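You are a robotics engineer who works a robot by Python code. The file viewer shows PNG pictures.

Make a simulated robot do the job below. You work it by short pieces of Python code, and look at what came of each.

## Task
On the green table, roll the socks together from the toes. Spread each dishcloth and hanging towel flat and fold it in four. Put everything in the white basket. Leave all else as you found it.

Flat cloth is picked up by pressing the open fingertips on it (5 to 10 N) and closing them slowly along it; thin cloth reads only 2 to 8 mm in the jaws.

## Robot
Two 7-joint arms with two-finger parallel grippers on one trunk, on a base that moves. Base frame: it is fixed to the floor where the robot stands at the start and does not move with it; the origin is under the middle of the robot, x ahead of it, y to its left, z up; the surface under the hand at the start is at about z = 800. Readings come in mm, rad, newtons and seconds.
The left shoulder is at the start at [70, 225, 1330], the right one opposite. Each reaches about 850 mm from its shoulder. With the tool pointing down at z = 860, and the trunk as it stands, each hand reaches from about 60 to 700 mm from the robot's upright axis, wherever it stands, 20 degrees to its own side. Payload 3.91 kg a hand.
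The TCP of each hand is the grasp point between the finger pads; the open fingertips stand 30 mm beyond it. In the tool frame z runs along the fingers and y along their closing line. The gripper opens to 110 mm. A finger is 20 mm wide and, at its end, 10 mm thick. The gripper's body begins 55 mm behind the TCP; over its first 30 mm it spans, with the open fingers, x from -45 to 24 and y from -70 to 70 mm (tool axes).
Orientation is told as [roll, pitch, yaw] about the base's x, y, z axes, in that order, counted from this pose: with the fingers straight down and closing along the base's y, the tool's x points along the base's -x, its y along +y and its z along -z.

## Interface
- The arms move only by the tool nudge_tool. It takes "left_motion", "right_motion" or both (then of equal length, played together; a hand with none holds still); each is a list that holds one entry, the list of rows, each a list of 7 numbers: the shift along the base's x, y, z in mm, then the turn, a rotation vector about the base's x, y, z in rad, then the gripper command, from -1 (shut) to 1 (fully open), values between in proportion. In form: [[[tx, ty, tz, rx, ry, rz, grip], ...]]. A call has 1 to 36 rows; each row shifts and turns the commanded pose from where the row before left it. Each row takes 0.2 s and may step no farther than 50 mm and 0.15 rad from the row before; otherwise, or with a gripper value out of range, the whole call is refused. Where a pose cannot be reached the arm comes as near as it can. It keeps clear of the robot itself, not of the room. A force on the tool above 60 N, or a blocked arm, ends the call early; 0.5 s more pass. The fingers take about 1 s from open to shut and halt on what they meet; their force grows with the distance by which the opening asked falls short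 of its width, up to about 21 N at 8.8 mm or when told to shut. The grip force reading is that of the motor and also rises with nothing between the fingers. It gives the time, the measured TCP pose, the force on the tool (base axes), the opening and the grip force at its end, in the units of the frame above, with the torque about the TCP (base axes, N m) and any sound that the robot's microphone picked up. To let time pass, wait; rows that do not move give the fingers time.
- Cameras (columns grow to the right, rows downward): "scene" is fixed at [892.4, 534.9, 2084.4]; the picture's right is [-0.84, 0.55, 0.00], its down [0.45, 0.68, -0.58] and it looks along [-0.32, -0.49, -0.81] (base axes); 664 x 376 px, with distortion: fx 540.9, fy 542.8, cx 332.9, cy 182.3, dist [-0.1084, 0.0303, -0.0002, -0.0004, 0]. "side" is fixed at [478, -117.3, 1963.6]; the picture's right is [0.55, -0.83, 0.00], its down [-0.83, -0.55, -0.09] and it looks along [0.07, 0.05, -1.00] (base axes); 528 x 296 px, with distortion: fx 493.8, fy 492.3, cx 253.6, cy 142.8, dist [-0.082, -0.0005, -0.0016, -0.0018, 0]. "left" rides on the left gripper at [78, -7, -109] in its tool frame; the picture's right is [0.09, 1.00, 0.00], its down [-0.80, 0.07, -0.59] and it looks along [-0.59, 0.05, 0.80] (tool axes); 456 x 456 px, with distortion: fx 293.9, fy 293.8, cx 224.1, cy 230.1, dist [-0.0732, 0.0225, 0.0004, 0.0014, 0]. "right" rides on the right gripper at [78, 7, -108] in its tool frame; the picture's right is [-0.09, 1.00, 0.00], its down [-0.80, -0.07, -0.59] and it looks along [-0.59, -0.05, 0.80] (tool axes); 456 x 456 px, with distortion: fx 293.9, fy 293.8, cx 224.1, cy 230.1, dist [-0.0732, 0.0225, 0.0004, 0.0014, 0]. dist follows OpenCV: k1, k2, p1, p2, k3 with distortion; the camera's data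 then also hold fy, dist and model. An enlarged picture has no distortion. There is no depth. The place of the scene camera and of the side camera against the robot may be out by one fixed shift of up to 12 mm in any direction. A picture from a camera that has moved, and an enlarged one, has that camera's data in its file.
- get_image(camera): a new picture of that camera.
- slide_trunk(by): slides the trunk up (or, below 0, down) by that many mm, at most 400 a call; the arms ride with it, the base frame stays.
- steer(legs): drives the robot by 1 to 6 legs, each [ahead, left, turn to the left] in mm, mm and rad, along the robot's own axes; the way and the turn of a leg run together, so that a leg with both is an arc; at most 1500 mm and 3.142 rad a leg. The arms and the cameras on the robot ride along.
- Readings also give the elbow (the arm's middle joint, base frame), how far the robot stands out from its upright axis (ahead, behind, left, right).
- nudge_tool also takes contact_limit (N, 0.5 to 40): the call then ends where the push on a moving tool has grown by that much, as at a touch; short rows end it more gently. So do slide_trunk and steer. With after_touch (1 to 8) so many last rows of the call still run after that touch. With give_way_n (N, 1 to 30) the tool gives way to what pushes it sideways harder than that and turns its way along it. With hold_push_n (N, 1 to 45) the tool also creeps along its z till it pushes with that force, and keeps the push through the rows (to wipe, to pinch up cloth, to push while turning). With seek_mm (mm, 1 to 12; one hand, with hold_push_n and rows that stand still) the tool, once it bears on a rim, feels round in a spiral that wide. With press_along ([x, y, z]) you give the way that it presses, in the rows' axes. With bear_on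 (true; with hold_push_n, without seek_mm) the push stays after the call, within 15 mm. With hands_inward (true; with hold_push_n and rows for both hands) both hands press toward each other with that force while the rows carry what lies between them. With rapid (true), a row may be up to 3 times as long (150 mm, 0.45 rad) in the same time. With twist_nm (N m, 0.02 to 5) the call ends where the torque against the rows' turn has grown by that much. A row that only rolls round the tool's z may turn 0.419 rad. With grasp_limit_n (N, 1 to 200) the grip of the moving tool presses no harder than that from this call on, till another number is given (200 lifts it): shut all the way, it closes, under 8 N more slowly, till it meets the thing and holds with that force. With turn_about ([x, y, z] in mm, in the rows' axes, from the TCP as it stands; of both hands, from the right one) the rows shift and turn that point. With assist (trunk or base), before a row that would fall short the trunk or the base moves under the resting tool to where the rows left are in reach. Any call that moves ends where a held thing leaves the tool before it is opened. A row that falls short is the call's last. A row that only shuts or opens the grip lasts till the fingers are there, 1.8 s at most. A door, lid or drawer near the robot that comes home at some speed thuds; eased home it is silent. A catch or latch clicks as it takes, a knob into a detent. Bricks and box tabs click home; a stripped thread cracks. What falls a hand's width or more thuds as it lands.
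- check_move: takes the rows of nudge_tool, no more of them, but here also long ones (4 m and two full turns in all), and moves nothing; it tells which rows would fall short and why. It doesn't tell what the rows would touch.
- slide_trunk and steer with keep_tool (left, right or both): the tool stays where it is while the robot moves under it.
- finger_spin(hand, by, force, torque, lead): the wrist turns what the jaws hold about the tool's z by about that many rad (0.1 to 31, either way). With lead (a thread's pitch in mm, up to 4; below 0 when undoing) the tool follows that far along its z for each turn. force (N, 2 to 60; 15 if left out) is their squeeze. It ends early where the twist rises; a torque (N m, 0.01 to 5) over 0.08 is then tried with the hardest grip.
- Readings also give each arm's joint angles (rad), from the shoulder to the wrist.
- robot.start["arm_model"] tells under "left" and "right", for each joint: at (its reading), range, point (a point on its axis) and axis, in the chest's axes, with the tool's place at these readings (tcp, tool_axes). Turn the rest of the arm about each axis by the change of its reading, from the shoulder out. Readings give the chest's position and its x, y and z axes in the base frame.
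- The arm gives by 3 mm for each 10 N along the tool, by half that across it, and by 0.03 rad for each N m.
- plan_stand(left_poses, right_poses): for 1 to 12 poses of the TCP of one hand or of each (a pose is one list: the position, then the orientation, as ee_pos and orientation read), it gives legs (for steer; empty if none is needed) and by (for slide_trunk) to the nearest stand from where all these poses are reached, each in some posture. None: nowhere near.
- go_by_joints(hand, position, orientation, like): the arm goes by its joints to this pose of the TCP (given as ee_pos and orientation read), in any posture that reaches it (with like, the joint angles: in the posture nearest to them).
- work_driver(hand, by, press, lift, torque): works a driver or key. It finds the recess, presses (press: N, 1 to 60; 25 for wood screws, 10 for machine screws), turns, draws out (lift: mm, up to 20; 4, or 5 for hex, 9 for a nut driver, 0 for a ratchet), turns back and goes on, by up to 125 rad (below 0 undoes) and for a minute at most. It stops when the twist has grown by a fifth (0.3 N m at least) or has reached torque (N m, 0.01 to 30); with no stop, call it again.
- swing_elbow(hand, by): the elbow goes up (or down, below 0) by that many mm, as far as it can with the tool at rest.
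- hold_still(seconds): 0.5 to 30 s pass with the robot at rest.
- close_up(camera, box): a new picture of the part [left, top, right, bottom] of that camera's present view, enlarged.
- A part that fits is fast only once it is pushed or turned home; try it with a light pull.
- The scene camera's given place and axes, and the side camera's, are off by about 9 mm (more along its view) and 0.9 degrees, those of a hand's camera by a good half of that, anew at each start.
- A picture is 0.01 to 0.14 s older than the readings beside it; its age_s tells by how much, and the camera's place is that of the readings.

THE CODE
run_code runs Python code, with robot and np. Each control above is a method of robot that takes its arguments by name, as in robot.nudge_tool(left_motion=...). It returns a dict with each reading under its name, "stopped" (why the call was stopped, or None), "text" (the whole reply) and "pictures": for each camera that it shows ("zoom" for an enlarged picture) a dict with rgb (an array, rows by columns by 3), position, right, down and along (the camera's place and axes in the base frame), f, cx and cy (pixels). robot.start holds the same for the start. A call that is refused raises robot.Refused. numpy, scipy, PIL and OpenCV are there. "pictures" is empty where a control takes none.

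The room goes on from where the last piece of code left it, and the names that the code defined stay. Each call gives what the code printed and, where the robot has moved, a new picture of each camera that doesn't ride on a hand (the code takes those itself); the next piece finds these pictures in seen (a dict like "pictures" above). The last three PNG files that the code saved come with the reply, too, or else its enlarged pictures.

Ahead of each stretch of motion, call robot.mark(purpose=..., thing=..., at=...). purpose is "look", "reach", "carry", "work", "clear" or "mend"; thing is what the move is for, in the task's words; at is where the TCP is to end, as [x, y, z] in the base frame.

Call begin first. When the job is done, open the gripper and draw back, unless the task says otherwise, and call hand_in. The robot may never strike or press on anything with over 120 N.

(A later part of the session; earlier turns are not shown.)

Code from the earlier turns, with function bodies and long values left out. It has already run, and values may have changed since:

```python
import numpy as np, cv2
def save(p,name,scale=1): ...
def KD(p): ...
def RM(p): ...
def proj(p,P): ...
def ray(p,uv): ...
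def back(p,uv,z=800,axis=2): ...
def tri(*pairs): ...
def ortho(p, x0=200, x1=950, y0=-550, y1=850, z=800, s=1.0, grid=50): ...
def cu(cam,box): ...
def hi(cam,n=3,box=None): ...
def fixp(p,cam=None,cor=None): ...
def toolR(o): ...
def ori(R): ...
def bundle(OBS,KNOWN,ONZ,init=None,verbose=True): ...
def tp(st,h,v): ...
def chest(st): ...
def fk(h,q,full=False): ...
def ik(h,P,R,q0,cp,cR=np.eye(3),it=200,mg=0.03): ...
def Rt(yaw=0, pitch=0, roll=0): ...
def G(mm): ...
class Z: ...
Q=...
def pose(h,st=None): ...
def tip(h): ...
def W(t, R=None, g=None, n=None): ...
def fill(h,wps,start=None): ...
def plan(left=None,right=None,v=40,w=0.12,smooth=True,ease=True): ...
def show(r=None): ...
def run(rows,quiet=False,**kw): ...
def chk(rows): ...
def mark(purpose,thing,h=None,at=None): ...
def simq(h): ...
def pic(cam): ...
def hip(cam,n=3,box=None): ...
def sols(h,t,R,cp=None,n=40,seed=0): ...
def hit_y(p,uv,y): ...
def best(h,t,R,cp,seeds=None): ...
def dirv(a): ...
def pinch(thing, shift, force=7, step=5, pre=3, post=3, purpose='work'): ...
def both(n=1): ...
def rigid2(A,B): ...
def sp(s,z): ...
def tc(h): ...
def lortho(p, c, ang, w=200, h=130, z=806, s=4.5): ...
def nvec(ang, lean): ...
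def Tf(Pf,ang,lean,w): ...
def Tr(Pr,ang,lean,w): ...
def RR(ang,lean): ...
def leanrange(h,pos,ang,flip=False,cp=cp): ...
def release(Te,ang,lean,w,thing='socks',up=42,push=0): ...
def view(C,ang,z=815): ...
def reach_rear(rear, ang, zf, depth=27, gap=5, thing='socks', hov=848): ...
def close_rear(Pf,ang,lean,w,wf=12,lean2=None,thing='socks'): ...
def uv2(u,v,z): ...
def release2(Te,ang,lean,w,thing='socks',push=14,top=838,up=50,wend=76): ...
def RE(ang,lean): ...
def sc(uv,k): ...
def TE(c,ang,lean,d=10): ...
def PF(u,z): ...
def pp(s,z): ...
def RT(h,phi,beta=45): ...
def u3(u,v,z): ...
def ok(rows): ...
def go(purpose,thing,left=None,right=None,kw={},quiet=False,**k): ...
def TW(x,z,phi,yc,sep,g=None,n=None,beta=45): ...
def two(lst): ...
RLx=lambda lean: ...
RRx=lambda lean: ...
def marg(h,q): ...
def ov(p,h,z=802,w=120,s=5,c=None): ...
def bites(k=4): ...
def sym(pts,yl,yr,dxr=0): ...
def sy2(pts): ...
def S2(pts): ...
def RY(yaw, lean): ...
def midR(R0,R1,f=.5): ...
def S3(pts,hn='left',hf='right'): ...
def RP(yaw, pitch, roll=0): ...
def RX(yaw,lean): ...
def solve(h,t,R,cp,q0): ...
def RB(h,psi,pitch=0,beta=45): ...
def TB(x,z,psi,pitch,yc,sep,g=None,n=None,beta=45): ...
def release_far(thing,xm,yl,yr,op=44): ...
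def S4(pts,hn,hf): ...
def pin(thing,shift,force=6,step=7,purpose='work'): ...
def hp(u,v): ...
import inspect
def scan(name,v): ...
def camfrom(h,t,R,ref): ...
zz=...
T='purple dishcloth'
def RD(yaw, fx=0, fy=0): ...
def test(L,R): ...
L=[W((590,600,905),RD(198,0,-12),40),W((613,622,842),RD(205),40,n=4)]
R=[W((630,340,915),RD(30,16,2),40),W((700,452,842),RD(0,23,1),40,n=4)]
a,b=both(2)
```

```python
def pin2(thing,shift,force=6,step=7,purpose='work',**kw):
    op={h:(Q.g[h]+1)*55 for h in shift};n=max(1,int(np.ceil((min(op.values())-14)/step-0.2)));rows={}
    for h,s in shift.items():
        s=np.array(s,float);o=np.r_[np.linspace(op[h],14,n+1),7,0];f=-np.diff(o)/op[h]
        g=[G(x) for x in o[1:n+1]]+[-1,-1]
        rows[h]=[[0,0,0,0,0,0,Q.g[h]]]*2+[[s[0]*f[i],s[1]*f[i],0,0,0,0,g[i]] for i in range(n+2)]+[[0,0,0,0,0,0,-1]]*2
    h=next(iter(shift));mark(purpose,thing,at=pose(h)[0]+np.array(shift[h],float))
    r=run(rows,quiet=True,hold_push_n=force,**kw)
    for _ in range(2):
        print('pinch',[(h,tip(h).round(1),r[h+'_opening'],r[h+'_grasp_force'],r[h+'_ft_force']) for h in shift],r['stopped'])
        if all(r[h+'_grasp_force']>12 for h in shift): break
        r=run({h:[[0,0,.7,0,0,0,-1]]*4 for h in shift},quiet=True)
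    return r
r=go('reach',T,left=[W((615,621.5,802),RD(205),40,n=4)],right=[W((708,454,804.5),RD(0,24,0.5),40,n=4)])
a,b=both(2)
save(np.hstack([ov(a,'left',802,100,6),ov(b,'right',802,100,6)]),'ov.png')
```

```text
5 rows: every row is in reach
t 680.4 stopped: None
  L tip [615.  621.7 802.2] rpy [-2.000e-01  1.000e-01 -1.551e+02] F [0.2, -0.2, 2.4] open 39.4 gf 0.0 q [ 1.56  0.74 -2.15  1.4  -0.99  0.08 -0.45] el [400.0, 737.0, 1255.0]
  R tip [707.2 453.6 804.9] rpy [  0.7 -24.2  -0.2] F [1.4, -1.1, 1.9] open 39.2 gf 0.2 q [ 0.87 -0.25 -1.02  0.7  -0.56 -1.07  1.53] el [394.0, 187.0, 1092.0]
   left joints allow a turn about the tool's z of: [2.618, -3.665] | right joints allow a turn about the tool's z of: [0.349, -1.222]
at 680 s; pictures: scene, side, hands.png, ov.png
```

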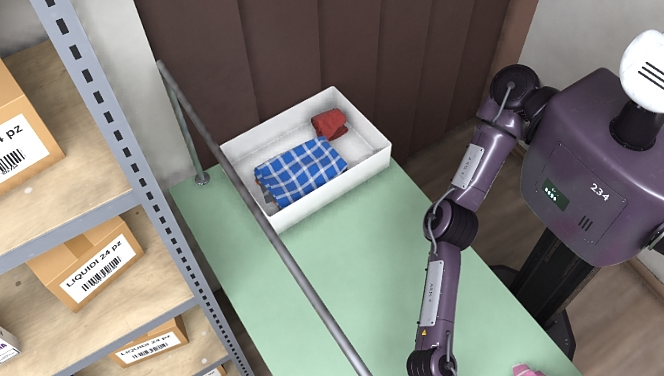

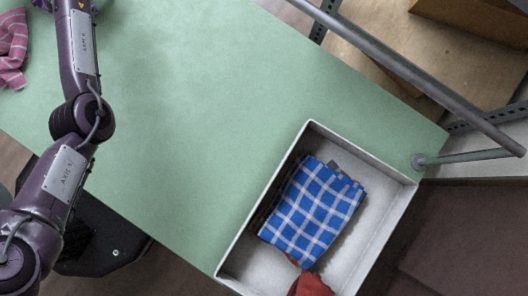

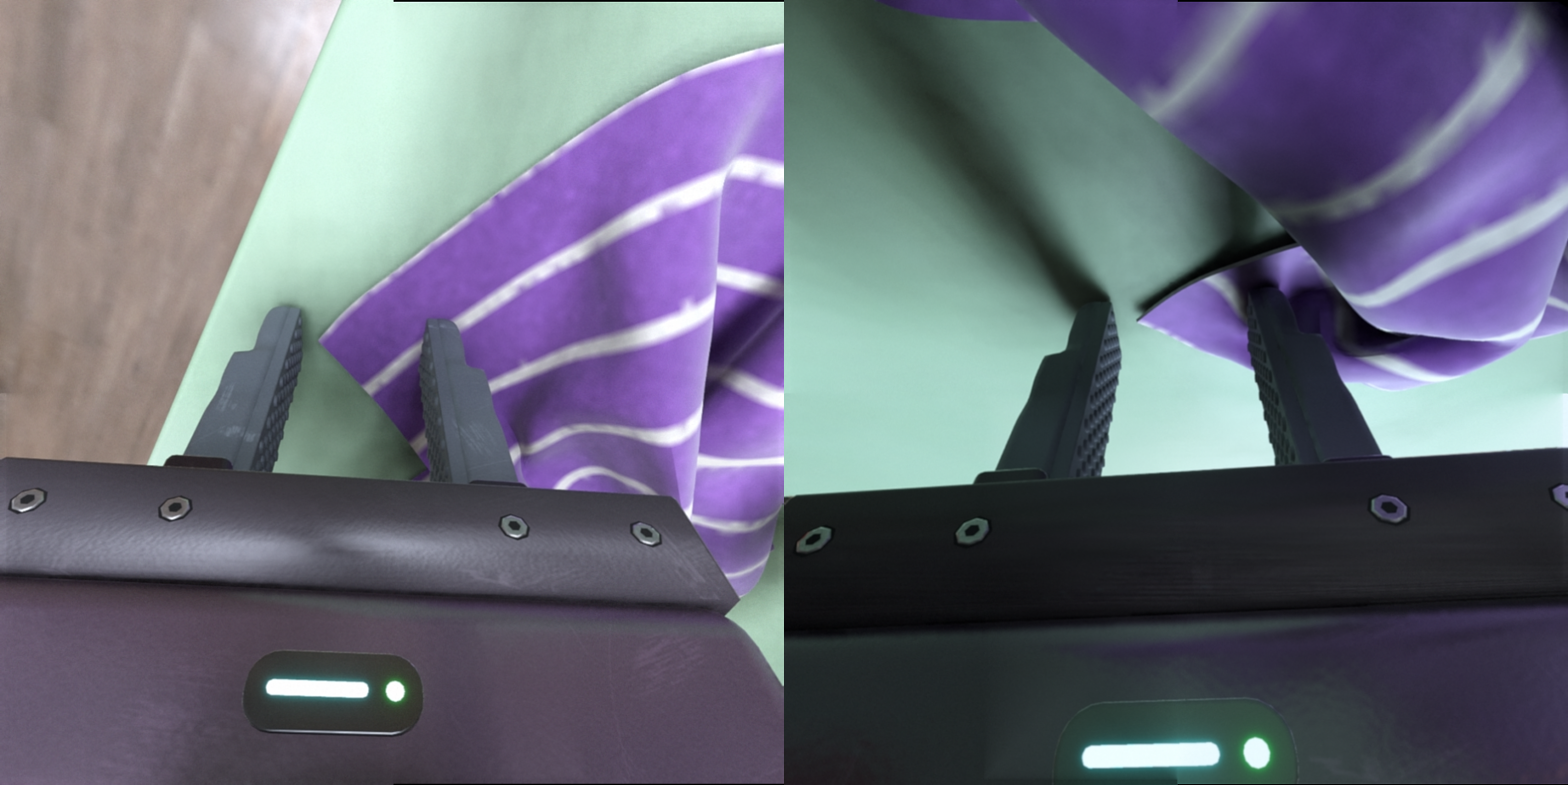

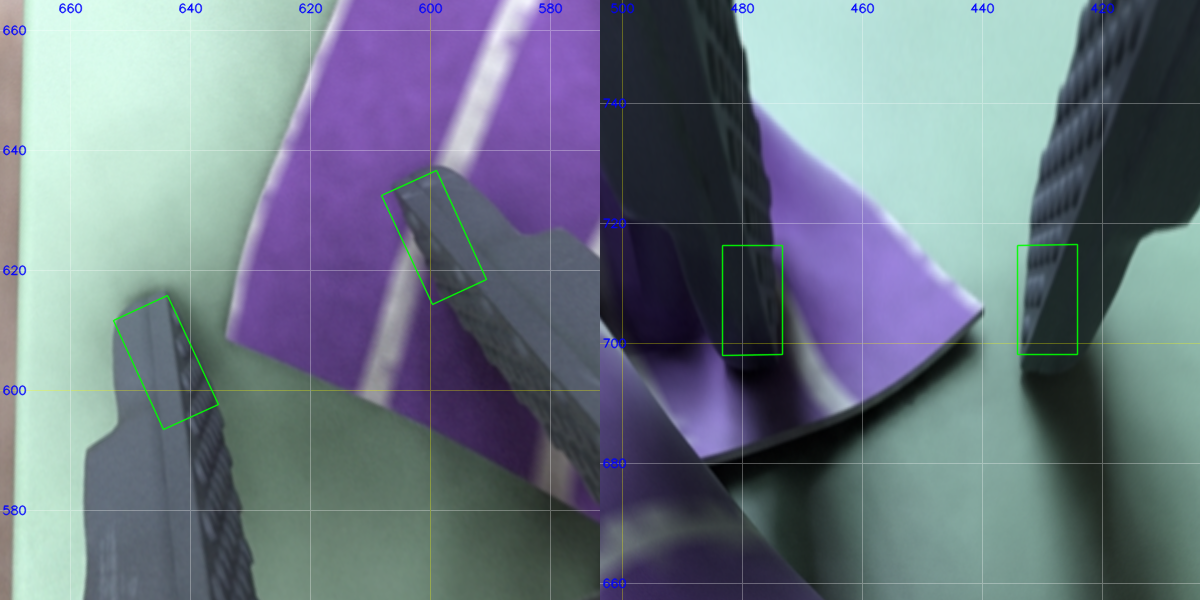

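```python
r=pin2(T,{'left':(0,0,0),'right':(0,0,0)},force=6,step=6,press_along=[0,0,-1])
a,b=both(2)
```

```text
pinch [('left', array([614.6, 622. , 801.5]), 2.4, 21.3, [1.0, -1.7, 6.4]), ('right', array([707.5, 454.9, 804.9]), 1.9, 21.3, [1.2, 1.0, 6.0])] None
at 685 s; pictures: scene, side, hands.png
```

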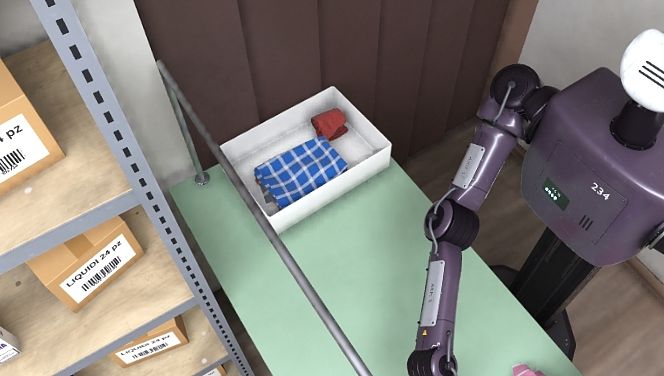

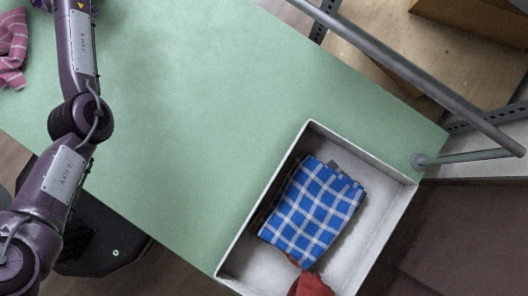

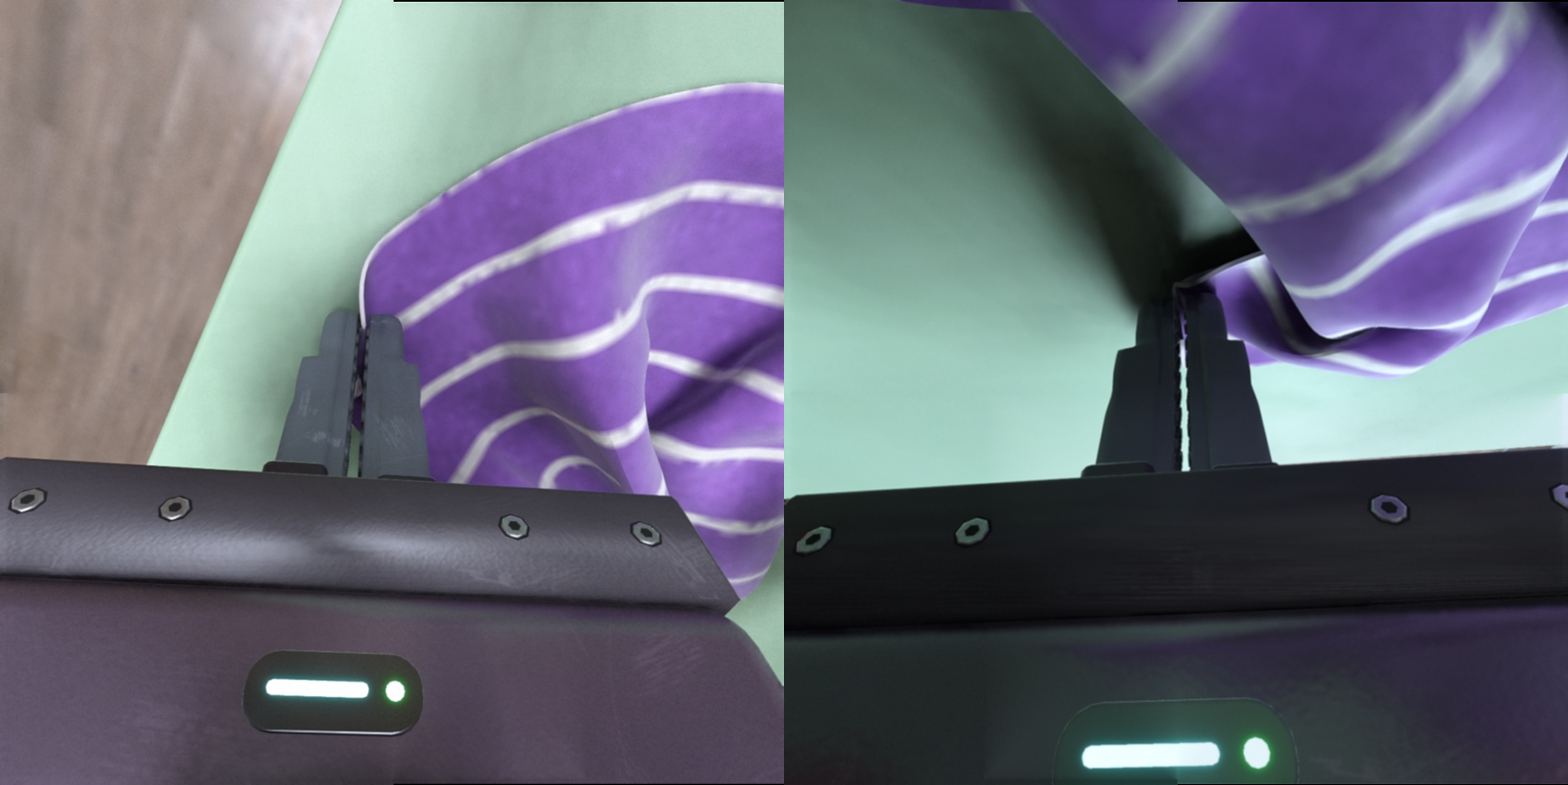

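```python
L=[W((615,612,855),RD(197,2,-2),n=3),W((625,560,960),RD(150,8,-12)),W((648,450,1060),RD(110,16,-22)),W((662,358,1108),RD(90,20,-28),n=4)]
R=[W((698,436,857),RD(8,24,4),n=3),W((682,350,960),RD(40,22,14)),W((668,218,1060),RD(70,20,26)),W((662,120,1108),RD(90,20,33),n=4)]
r=go('work',T,left=L,right=R,v=36)
a,b=both(2)
z=robot.close_up(camera='scene',box=[260,170,540,376])['pictures']['zoom'];save(z,'z1.png',1.7)
```

```text
22 rows: every row is in reach
t 690.2 stopped: None
  L tip [ 662.5  358.1 1107.4] rpy [-21.9  27.3  85. ] F [1.3, -1.3, 1.1] open 2.4 gf 21.1 q [ 2.1   0.68 -1.98  1.83 -0.8   0.22 -1.86] el [383.0, 721.0, 1384.0]
  R tip [ 662.7  117.9 1104.1] rpy [-22.8 -32.   96.5] F [1.0, 0.7, 1.2] open 1.9 gf 21.3 q [ 1.38  1.11 -1.09  1.74 -1.26  0.22  0.68] el [317.0, -164.0, 1249.0]
   left joints allow a turn about the tool's z of: [1.396, -5.061] | right joints allow a turn about the tool's z of: [2.269, -3.665]
at 691 s; pictures: scene, side, hands.png, z1.png
```

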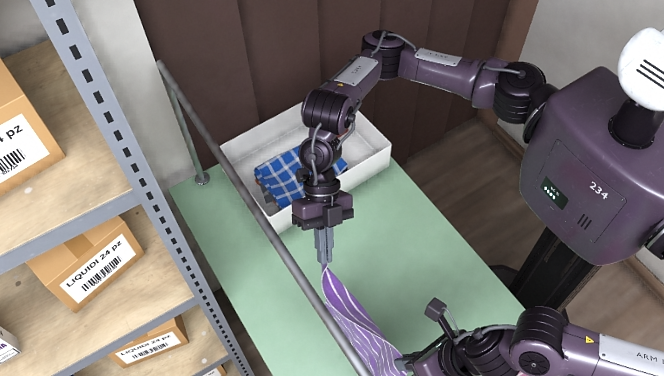

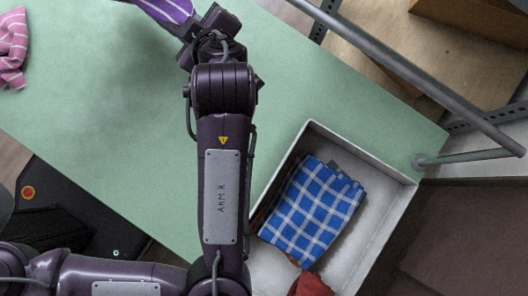

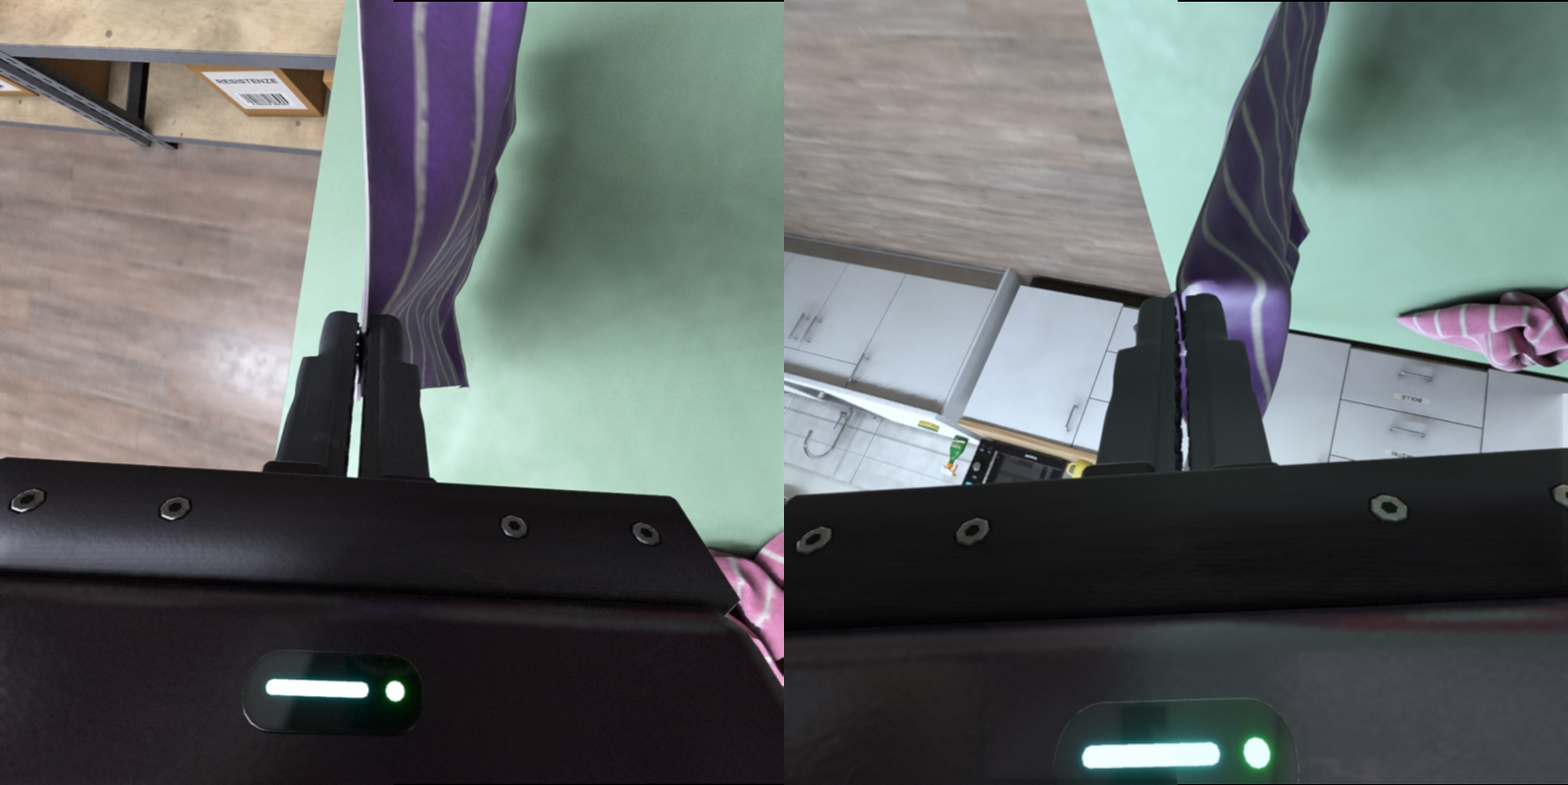

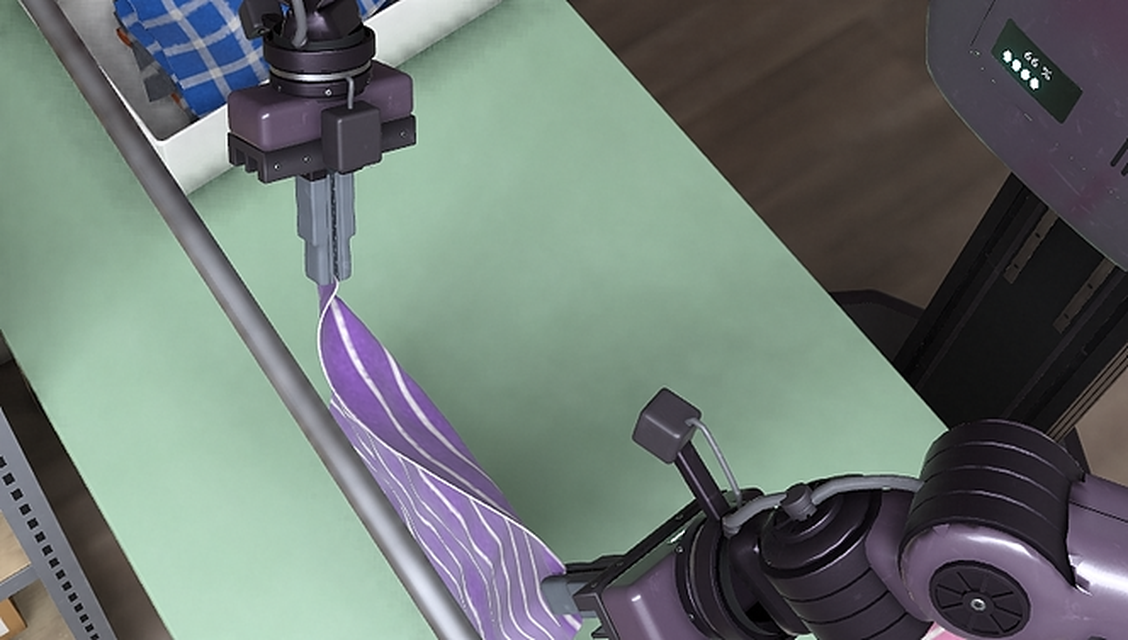

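```python
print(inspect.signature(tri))
try: print(tri([a,b],[hp(467,386),hp(1308-784,232)]))
except Exception as e:
    print(e); print(tri(a,hp(467,386),b,hp(1308-784,232)))
zs=robot.close_up(camera='side',box=[110,0,230,70])['pictures']['zoom'];save(zs,'z2.png',1.7)
zz=robot.close_up(camera='scene',box=[300,250,440,376])['pictures']['zoom'];save(zz,'z1.png',2)
```

```text
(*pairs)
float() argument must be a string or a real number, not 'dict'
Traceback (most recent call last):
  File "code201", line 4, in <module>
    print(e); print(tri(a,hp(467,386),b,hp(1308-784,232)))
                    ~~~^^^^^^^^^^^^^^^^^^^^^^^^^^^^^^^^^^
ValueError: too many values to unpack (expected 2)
at 691 s; pictures: none, as the robot has not moved
```

```python
print(tri((a,hp(467,386)),(b,hp(1308-784,232))))
zs=robot.close_up(camera='side',box=[110,0,230,70])['pictures']['zoom'];save(zs,'z2.png',1.7)
zz=robot.close_up(camera='scene',box=[300,250,440,376])['pictures']['zoom'];save(zz,'z1.png',2)
```

```text
(array([652.9, 393.1, 840.4]), [0.6, 0.6])
at 691 s; pictures: z2.png, z1.png
```

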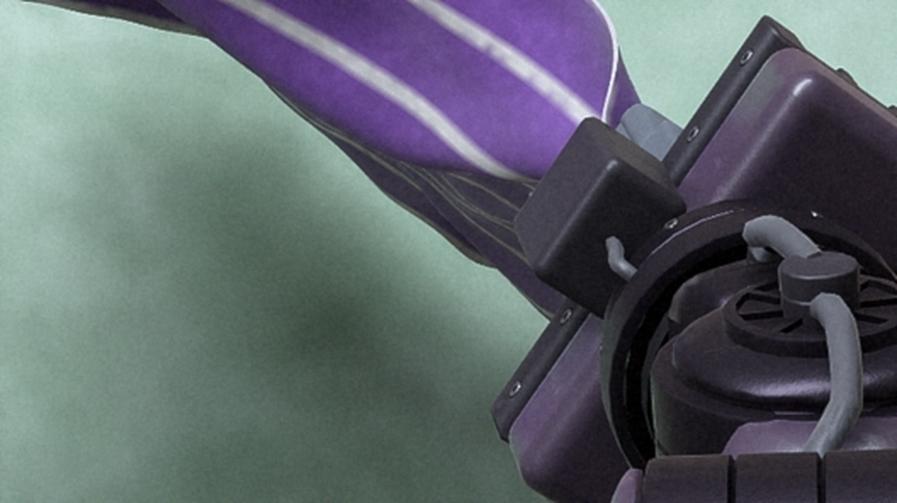

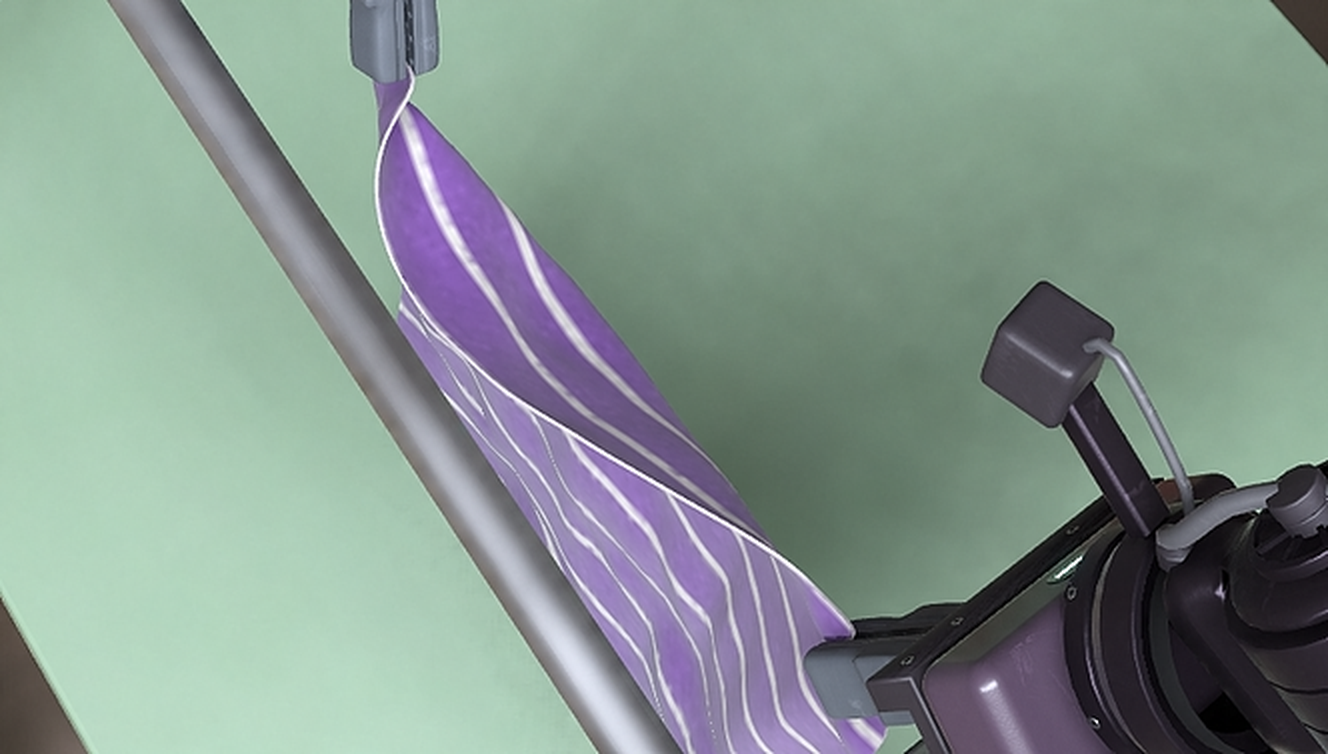

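```python
r1=np.ravel(ray(a,hp(366,310)));r2=np.ravel(ray(a,hp(360,0)));n=np.cross(r1,r2);n/=np.linalg.norm(n);C=np.array(a['position'])
pts=[(412,72),(405,105),(385,140),(377,190),(385,245),(405,290),(450,345),(520,400),(600,452),(690,502),(770,548),(820,590),(853,632)]
P=[]
for u,v in pts:
    d=np.ravel(ray(zz,(u/2,v/2)));o=np.array(zz['position']);t=(C-o)@n/(d@n);P.append(o+t*d)
P=np.array(P);print(P.round());print(np.linalg.norm(np.diff(P,axis=0),axis=1).sum(),np.linalg.norm(P[0]-P[-1]))
print(tip('left'),tip('right'))
```

```text
[[ 658.  161. 1222.]
 [ 662.  164. 1209.]
 [ 669.  162. 1190.]
 [ 675.  167. 1170.]
 [ 679.  177. 1153.]
 [ 680.  190. 1144.]
 [ 677.  212. 1139.]
 [ 670.  240. 1144.]
 [ 661.  270. 1153.]
 [ 651.  301. 1166.]
 [ 642.  328. 1176.]
 [ 638.  346. 1178.]
 [ 636.  360. 1175.]]
274.89899593635755 205.5839890957736
[ 662.53543135  358.12259992 1107.35694351] [ 662.69607272  117.8861532  1104.05436328]
at 691 s; pictures: none, as the robot has not moved
```

```python
L=[W((672,366,1088),RD(90,20,-28),n=4)]
R=[W((672,108,1088),RD(90,20,33),n=4)]
r=go('work',T,left=L,right=R,v=36)
a,b=both(2)
zz=robot.close_up(camera='scene',box=[300,250,440,376])['pictures']['zoom'];save(zz,'z1.png',2)
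```

```text
5 rows: every row is in reach
t 692.6 stopped: None
  L tip [ 671.7  366.1 1087.8] rpy [-21.9  27.3  84.6] F [1.2, -2.3, 1.4] open 2.4 gf 21.3 q [ 2.06  0.69 -2.    1.8  -0.76  0.21 -1.91] el [387.0, 723.0, 1374.0]
  R tip [ 671.1  108.  1088.2] rpy [-22.6 -32.3  96.9] F [0.4, -0.2, 0.6] open 1.9 gf 20.8 q [ 1.36  1.1  -1.1   1.69 -1.24  0.22  0.62] el [317.0, -163.0, 1245.0]
   left joints allow a turn about the tool's z of: [1.396, -5.236] | right joints allow a turn about the tool's z of: [2.443, -3.665]
at 694 s; pictures: scene, side, hands.png, z1.png
```

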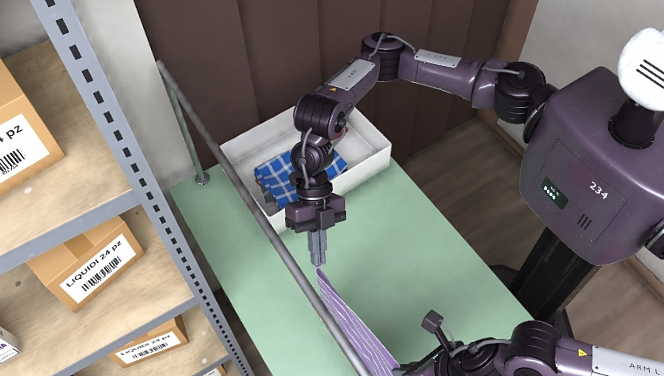

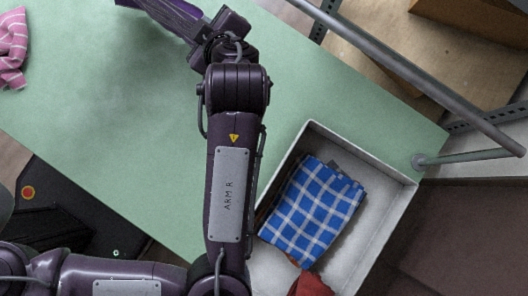

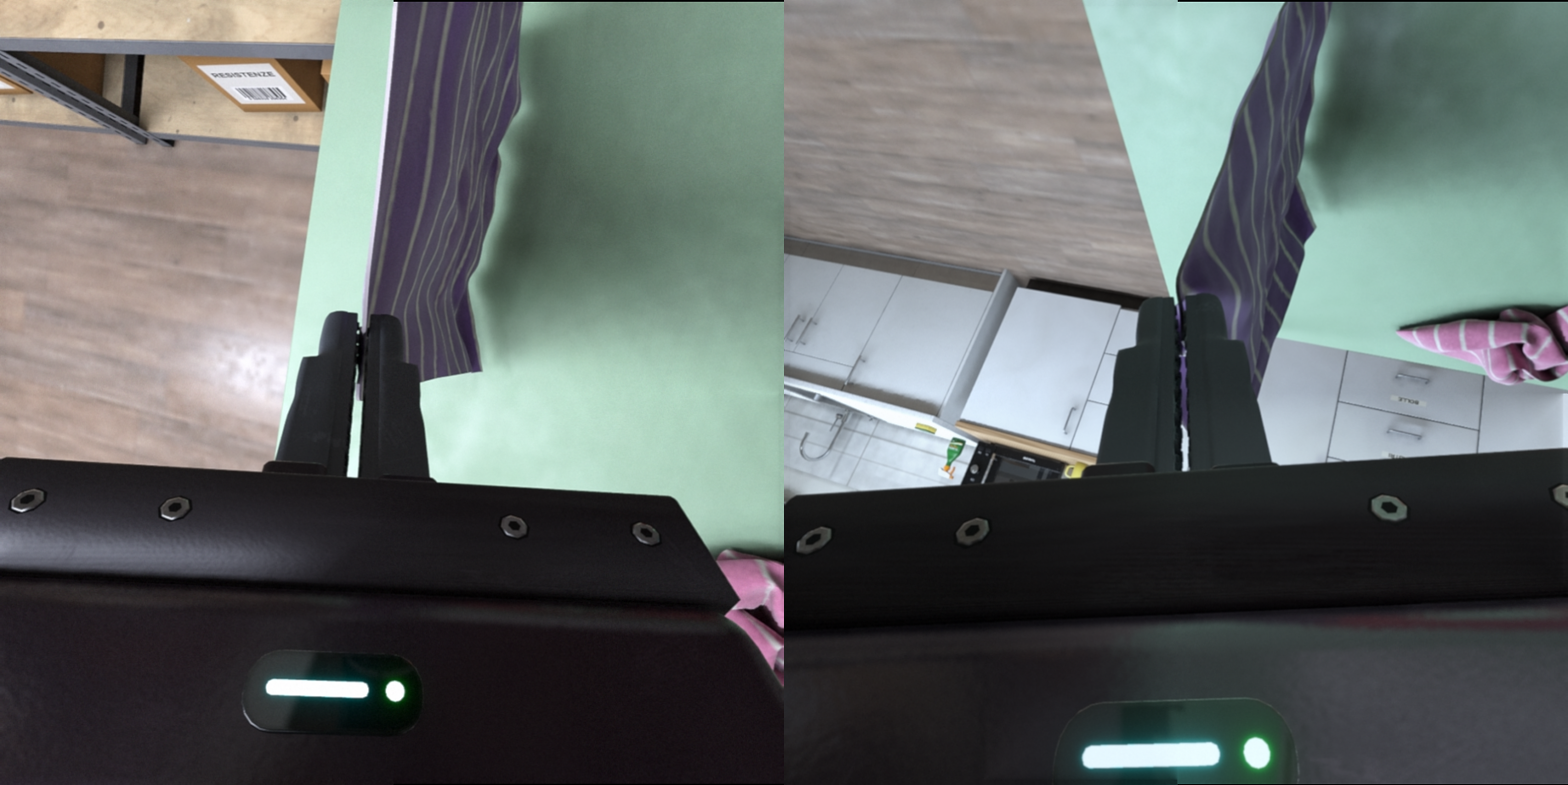

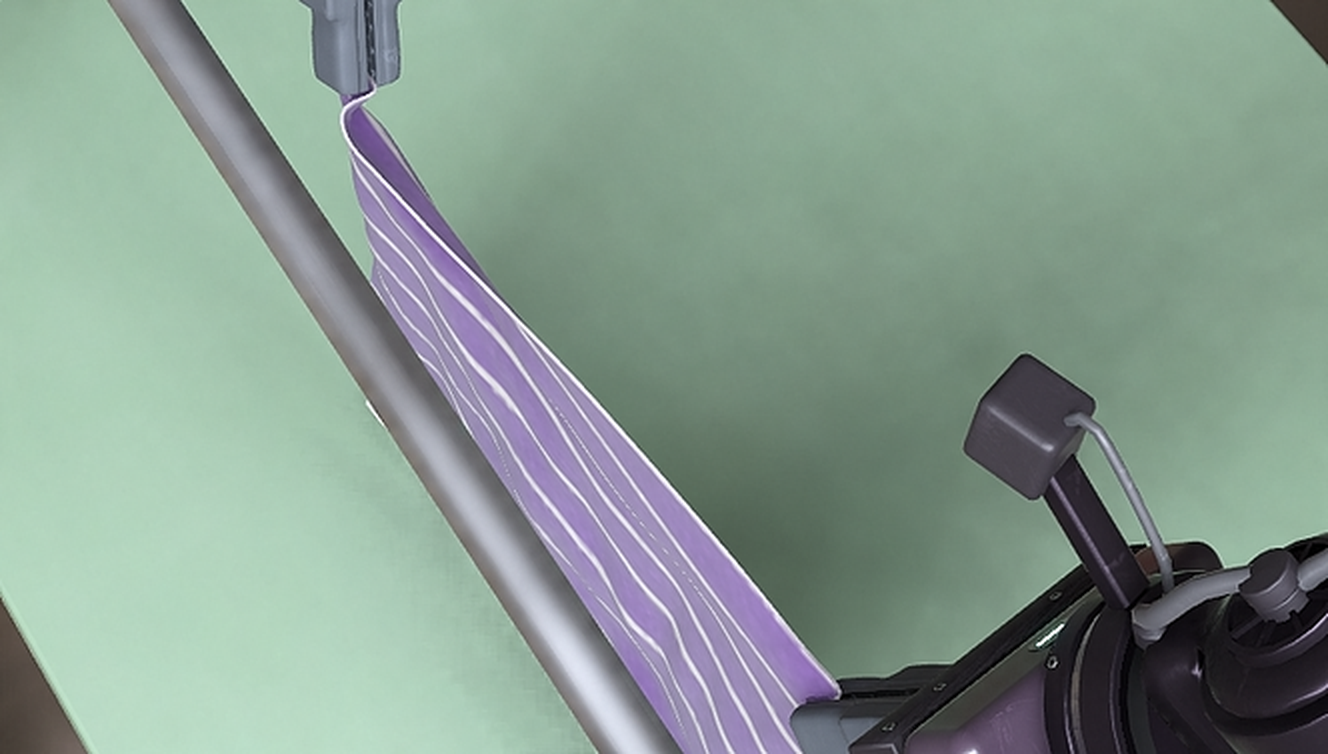

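```python
P=[(637,1064,88,20,28,2),(577,1033,80,20,27,2),(480,945,66,19,24,None),(395,858,52,17,21,3),(362,824,46,15,19,2),(354,815,45,15,18,2)]
L=[W((x,368,z),RD(yw,fx,-fy),None,n) for x,z,yw,fx,fy,n in P]
R=[W((x,106,z),RD(180-yw,fx,fy+4),None,n) for x,z,yw,fx,fy,n in P]
r=go('work',T,left=L,right=R,v=38)
a,b=both(2)
p=pic('side');ps=pic('scene')
save(np.hstack([ortho(ps,280,700,30,450,802,1.7,50),ortho(p,280,700,30,450,802,1.7,50)]),'o.png')
```

```text
16 rows: every row is in reach
t 697.5 stopped: None
  L tip [354.3 368.4 814.8] rpy [-23.2   2.3  44.4] F [0.1, -0.1, 0.0] open 2.4 gf 20.7 q [ 1.45  0.58 -2.38  2.32 -0.44 -0.85 -2.69] el [423.0, 699.0, 1221.0]
  R tip [354.6 106.3 815.5] rpy [-26.3  -4.9 135.7] F [-0.7, 0.0, -0.1] open 1.9 gf 20.9 q [ 0.59  1.61 -1.63  2.36 -0.25 -0.35 -0.54] el [172.0, -204.0, 1259.0]
   left joints allow a turn about the tool's z of: [0.524, -6.283] | right joints allow a turn about the tool's z of: [3.491, -2.443]
at 698 s; pictures: scene, side, hands.png, o.png
```

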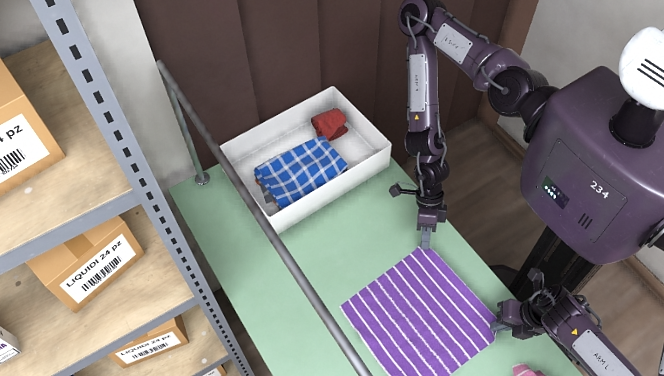

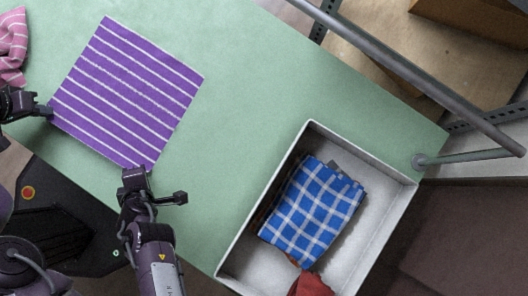

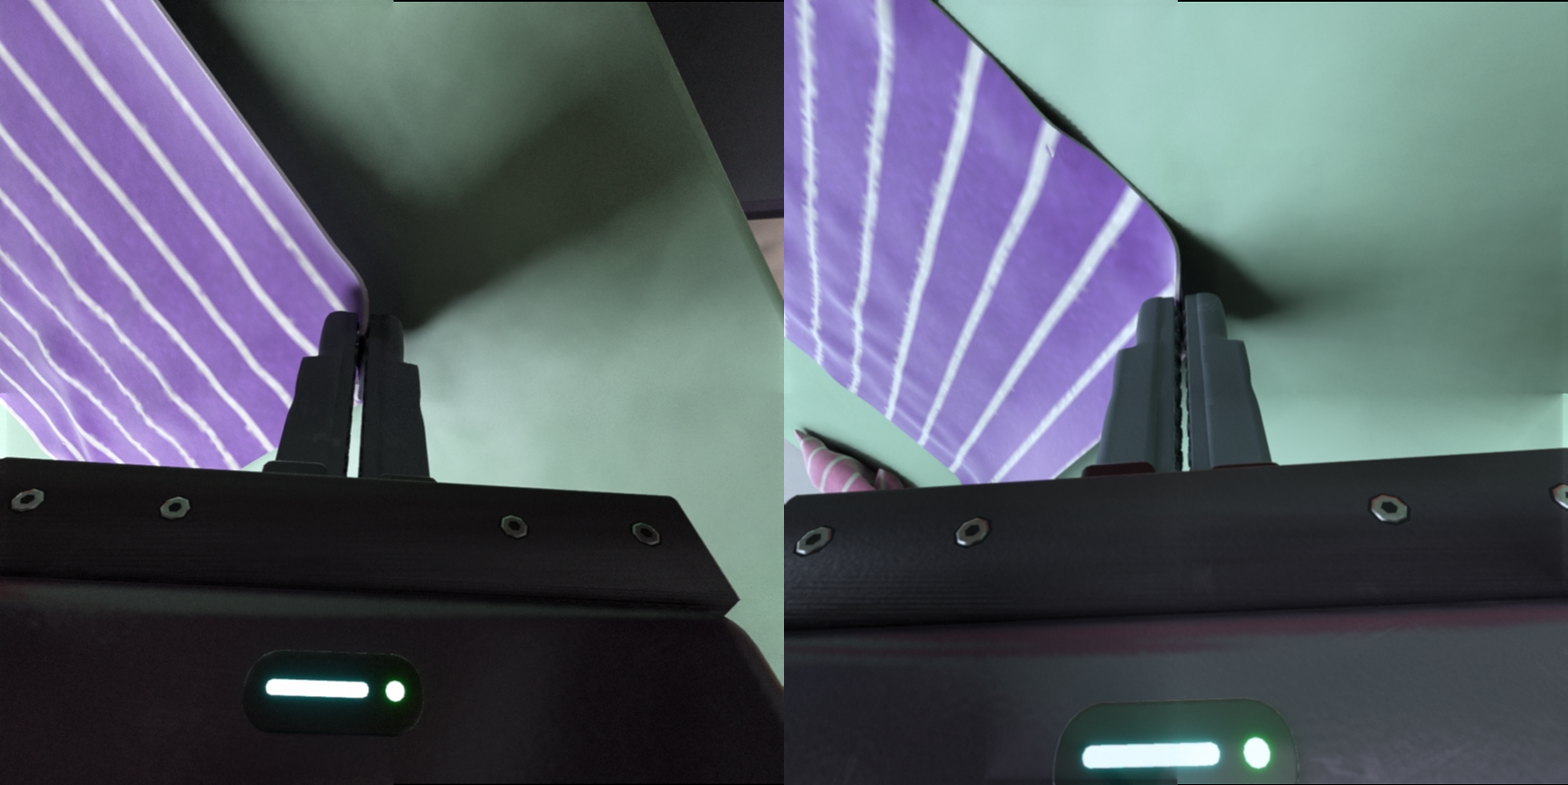

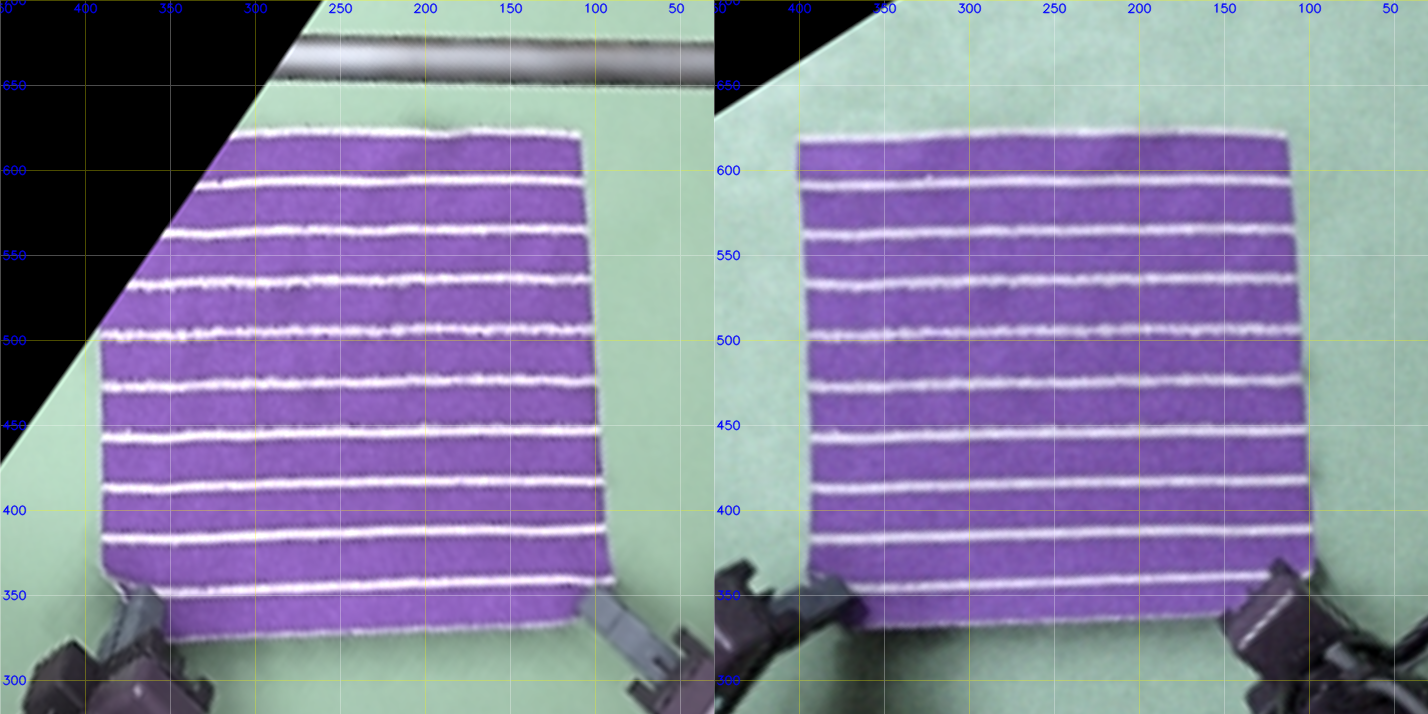

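```python
L=[W((348,375,816),RD(45,15,-18),26,n=4),W((340,384,826),RD(47,13,-16),32,n=2),W((345,380,856),RD(60,8,-10),36,n=2)]
R=[W((348,99,816),RD(135,15,22),26,n=4),W((340,90,826),RD(137,13,20),32,n=2),W((342,98,856),RD(145,8,14),36,n=2)]
r=go('clear',T,left=L,right=R,quiet=True)
a,b=both(2)
p=pic('side');ps=pic('scene')
save(np.hstack([ortho(ps,280,700,30,450,802,1.7,50),ortho(p,280,700,30,450,802,1.7,50)]),'o.png')
```

```text
10 rows: every row is in reach
at 700 s; pictures: scene, side, hands.png, o.png
```

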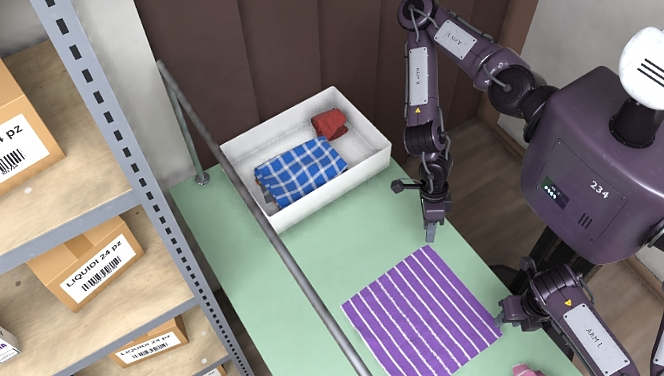

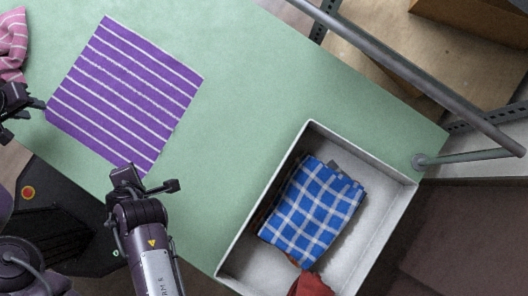

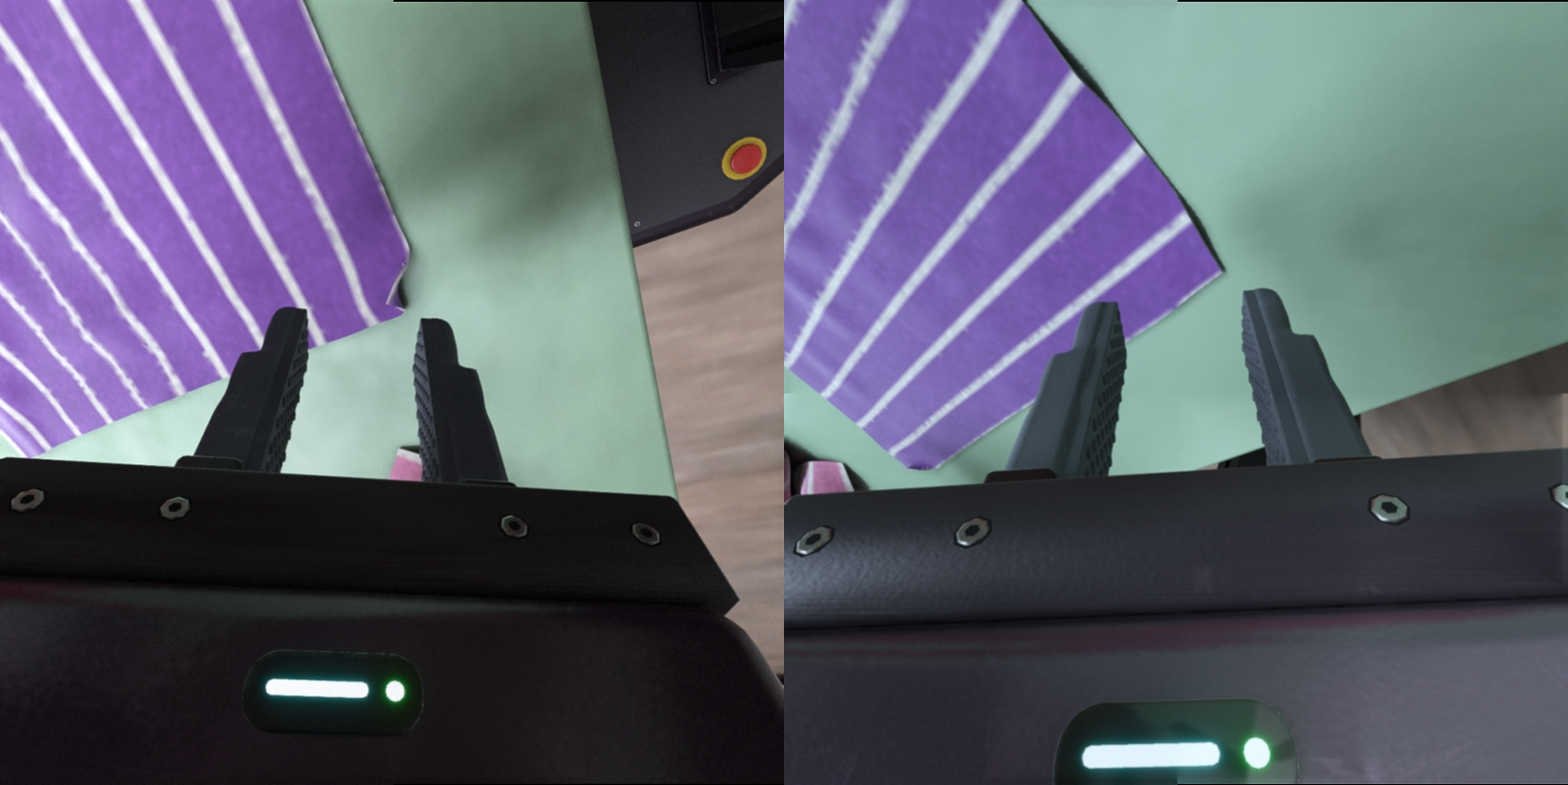

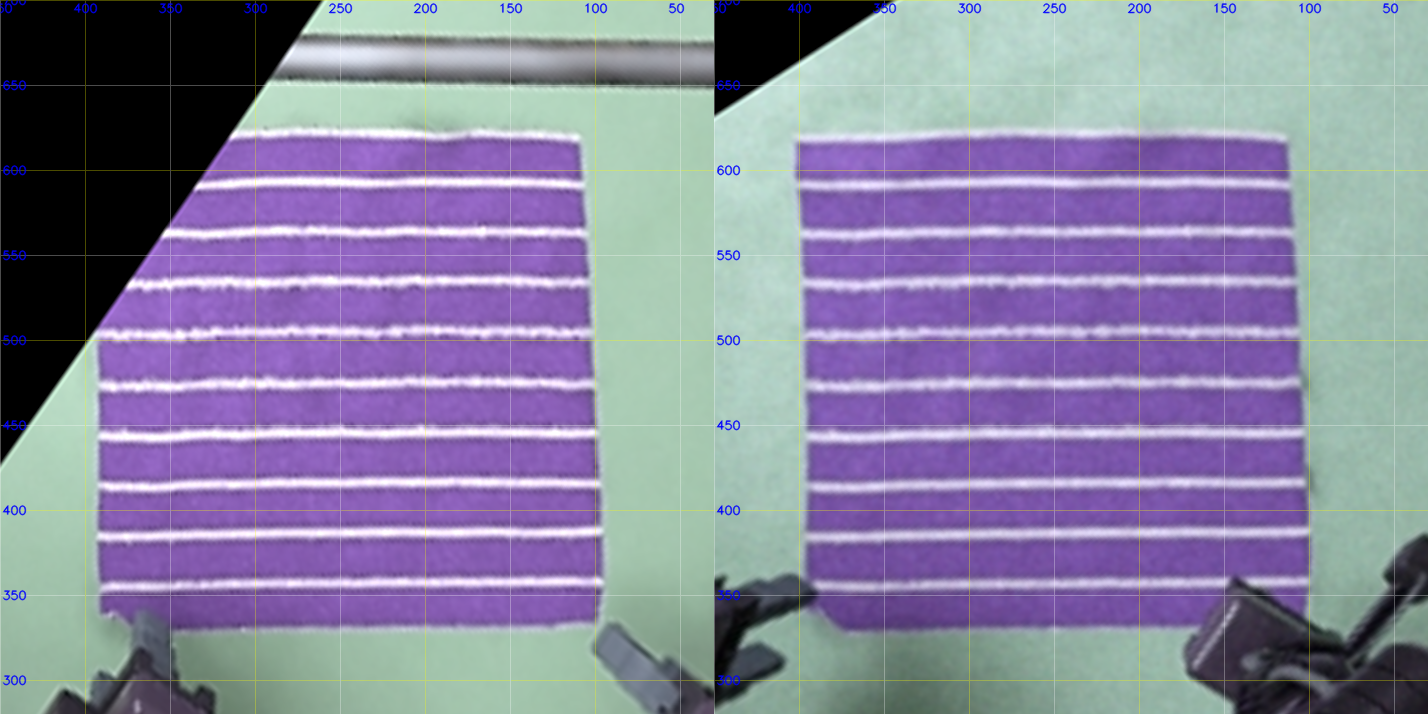

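```python
zz=robot.close_up(camera='left',box=[190,125,270,205])['pictures']['zoom'];save(zz,'z1.png',1.8)
zs=robot.close_up(camera='side',box=[20,90,80,140])['pictures']['zoom'];save(zs,'z2.png',1.5)
```

```text
at 700 s; pictures: z1.png, z2.png
```

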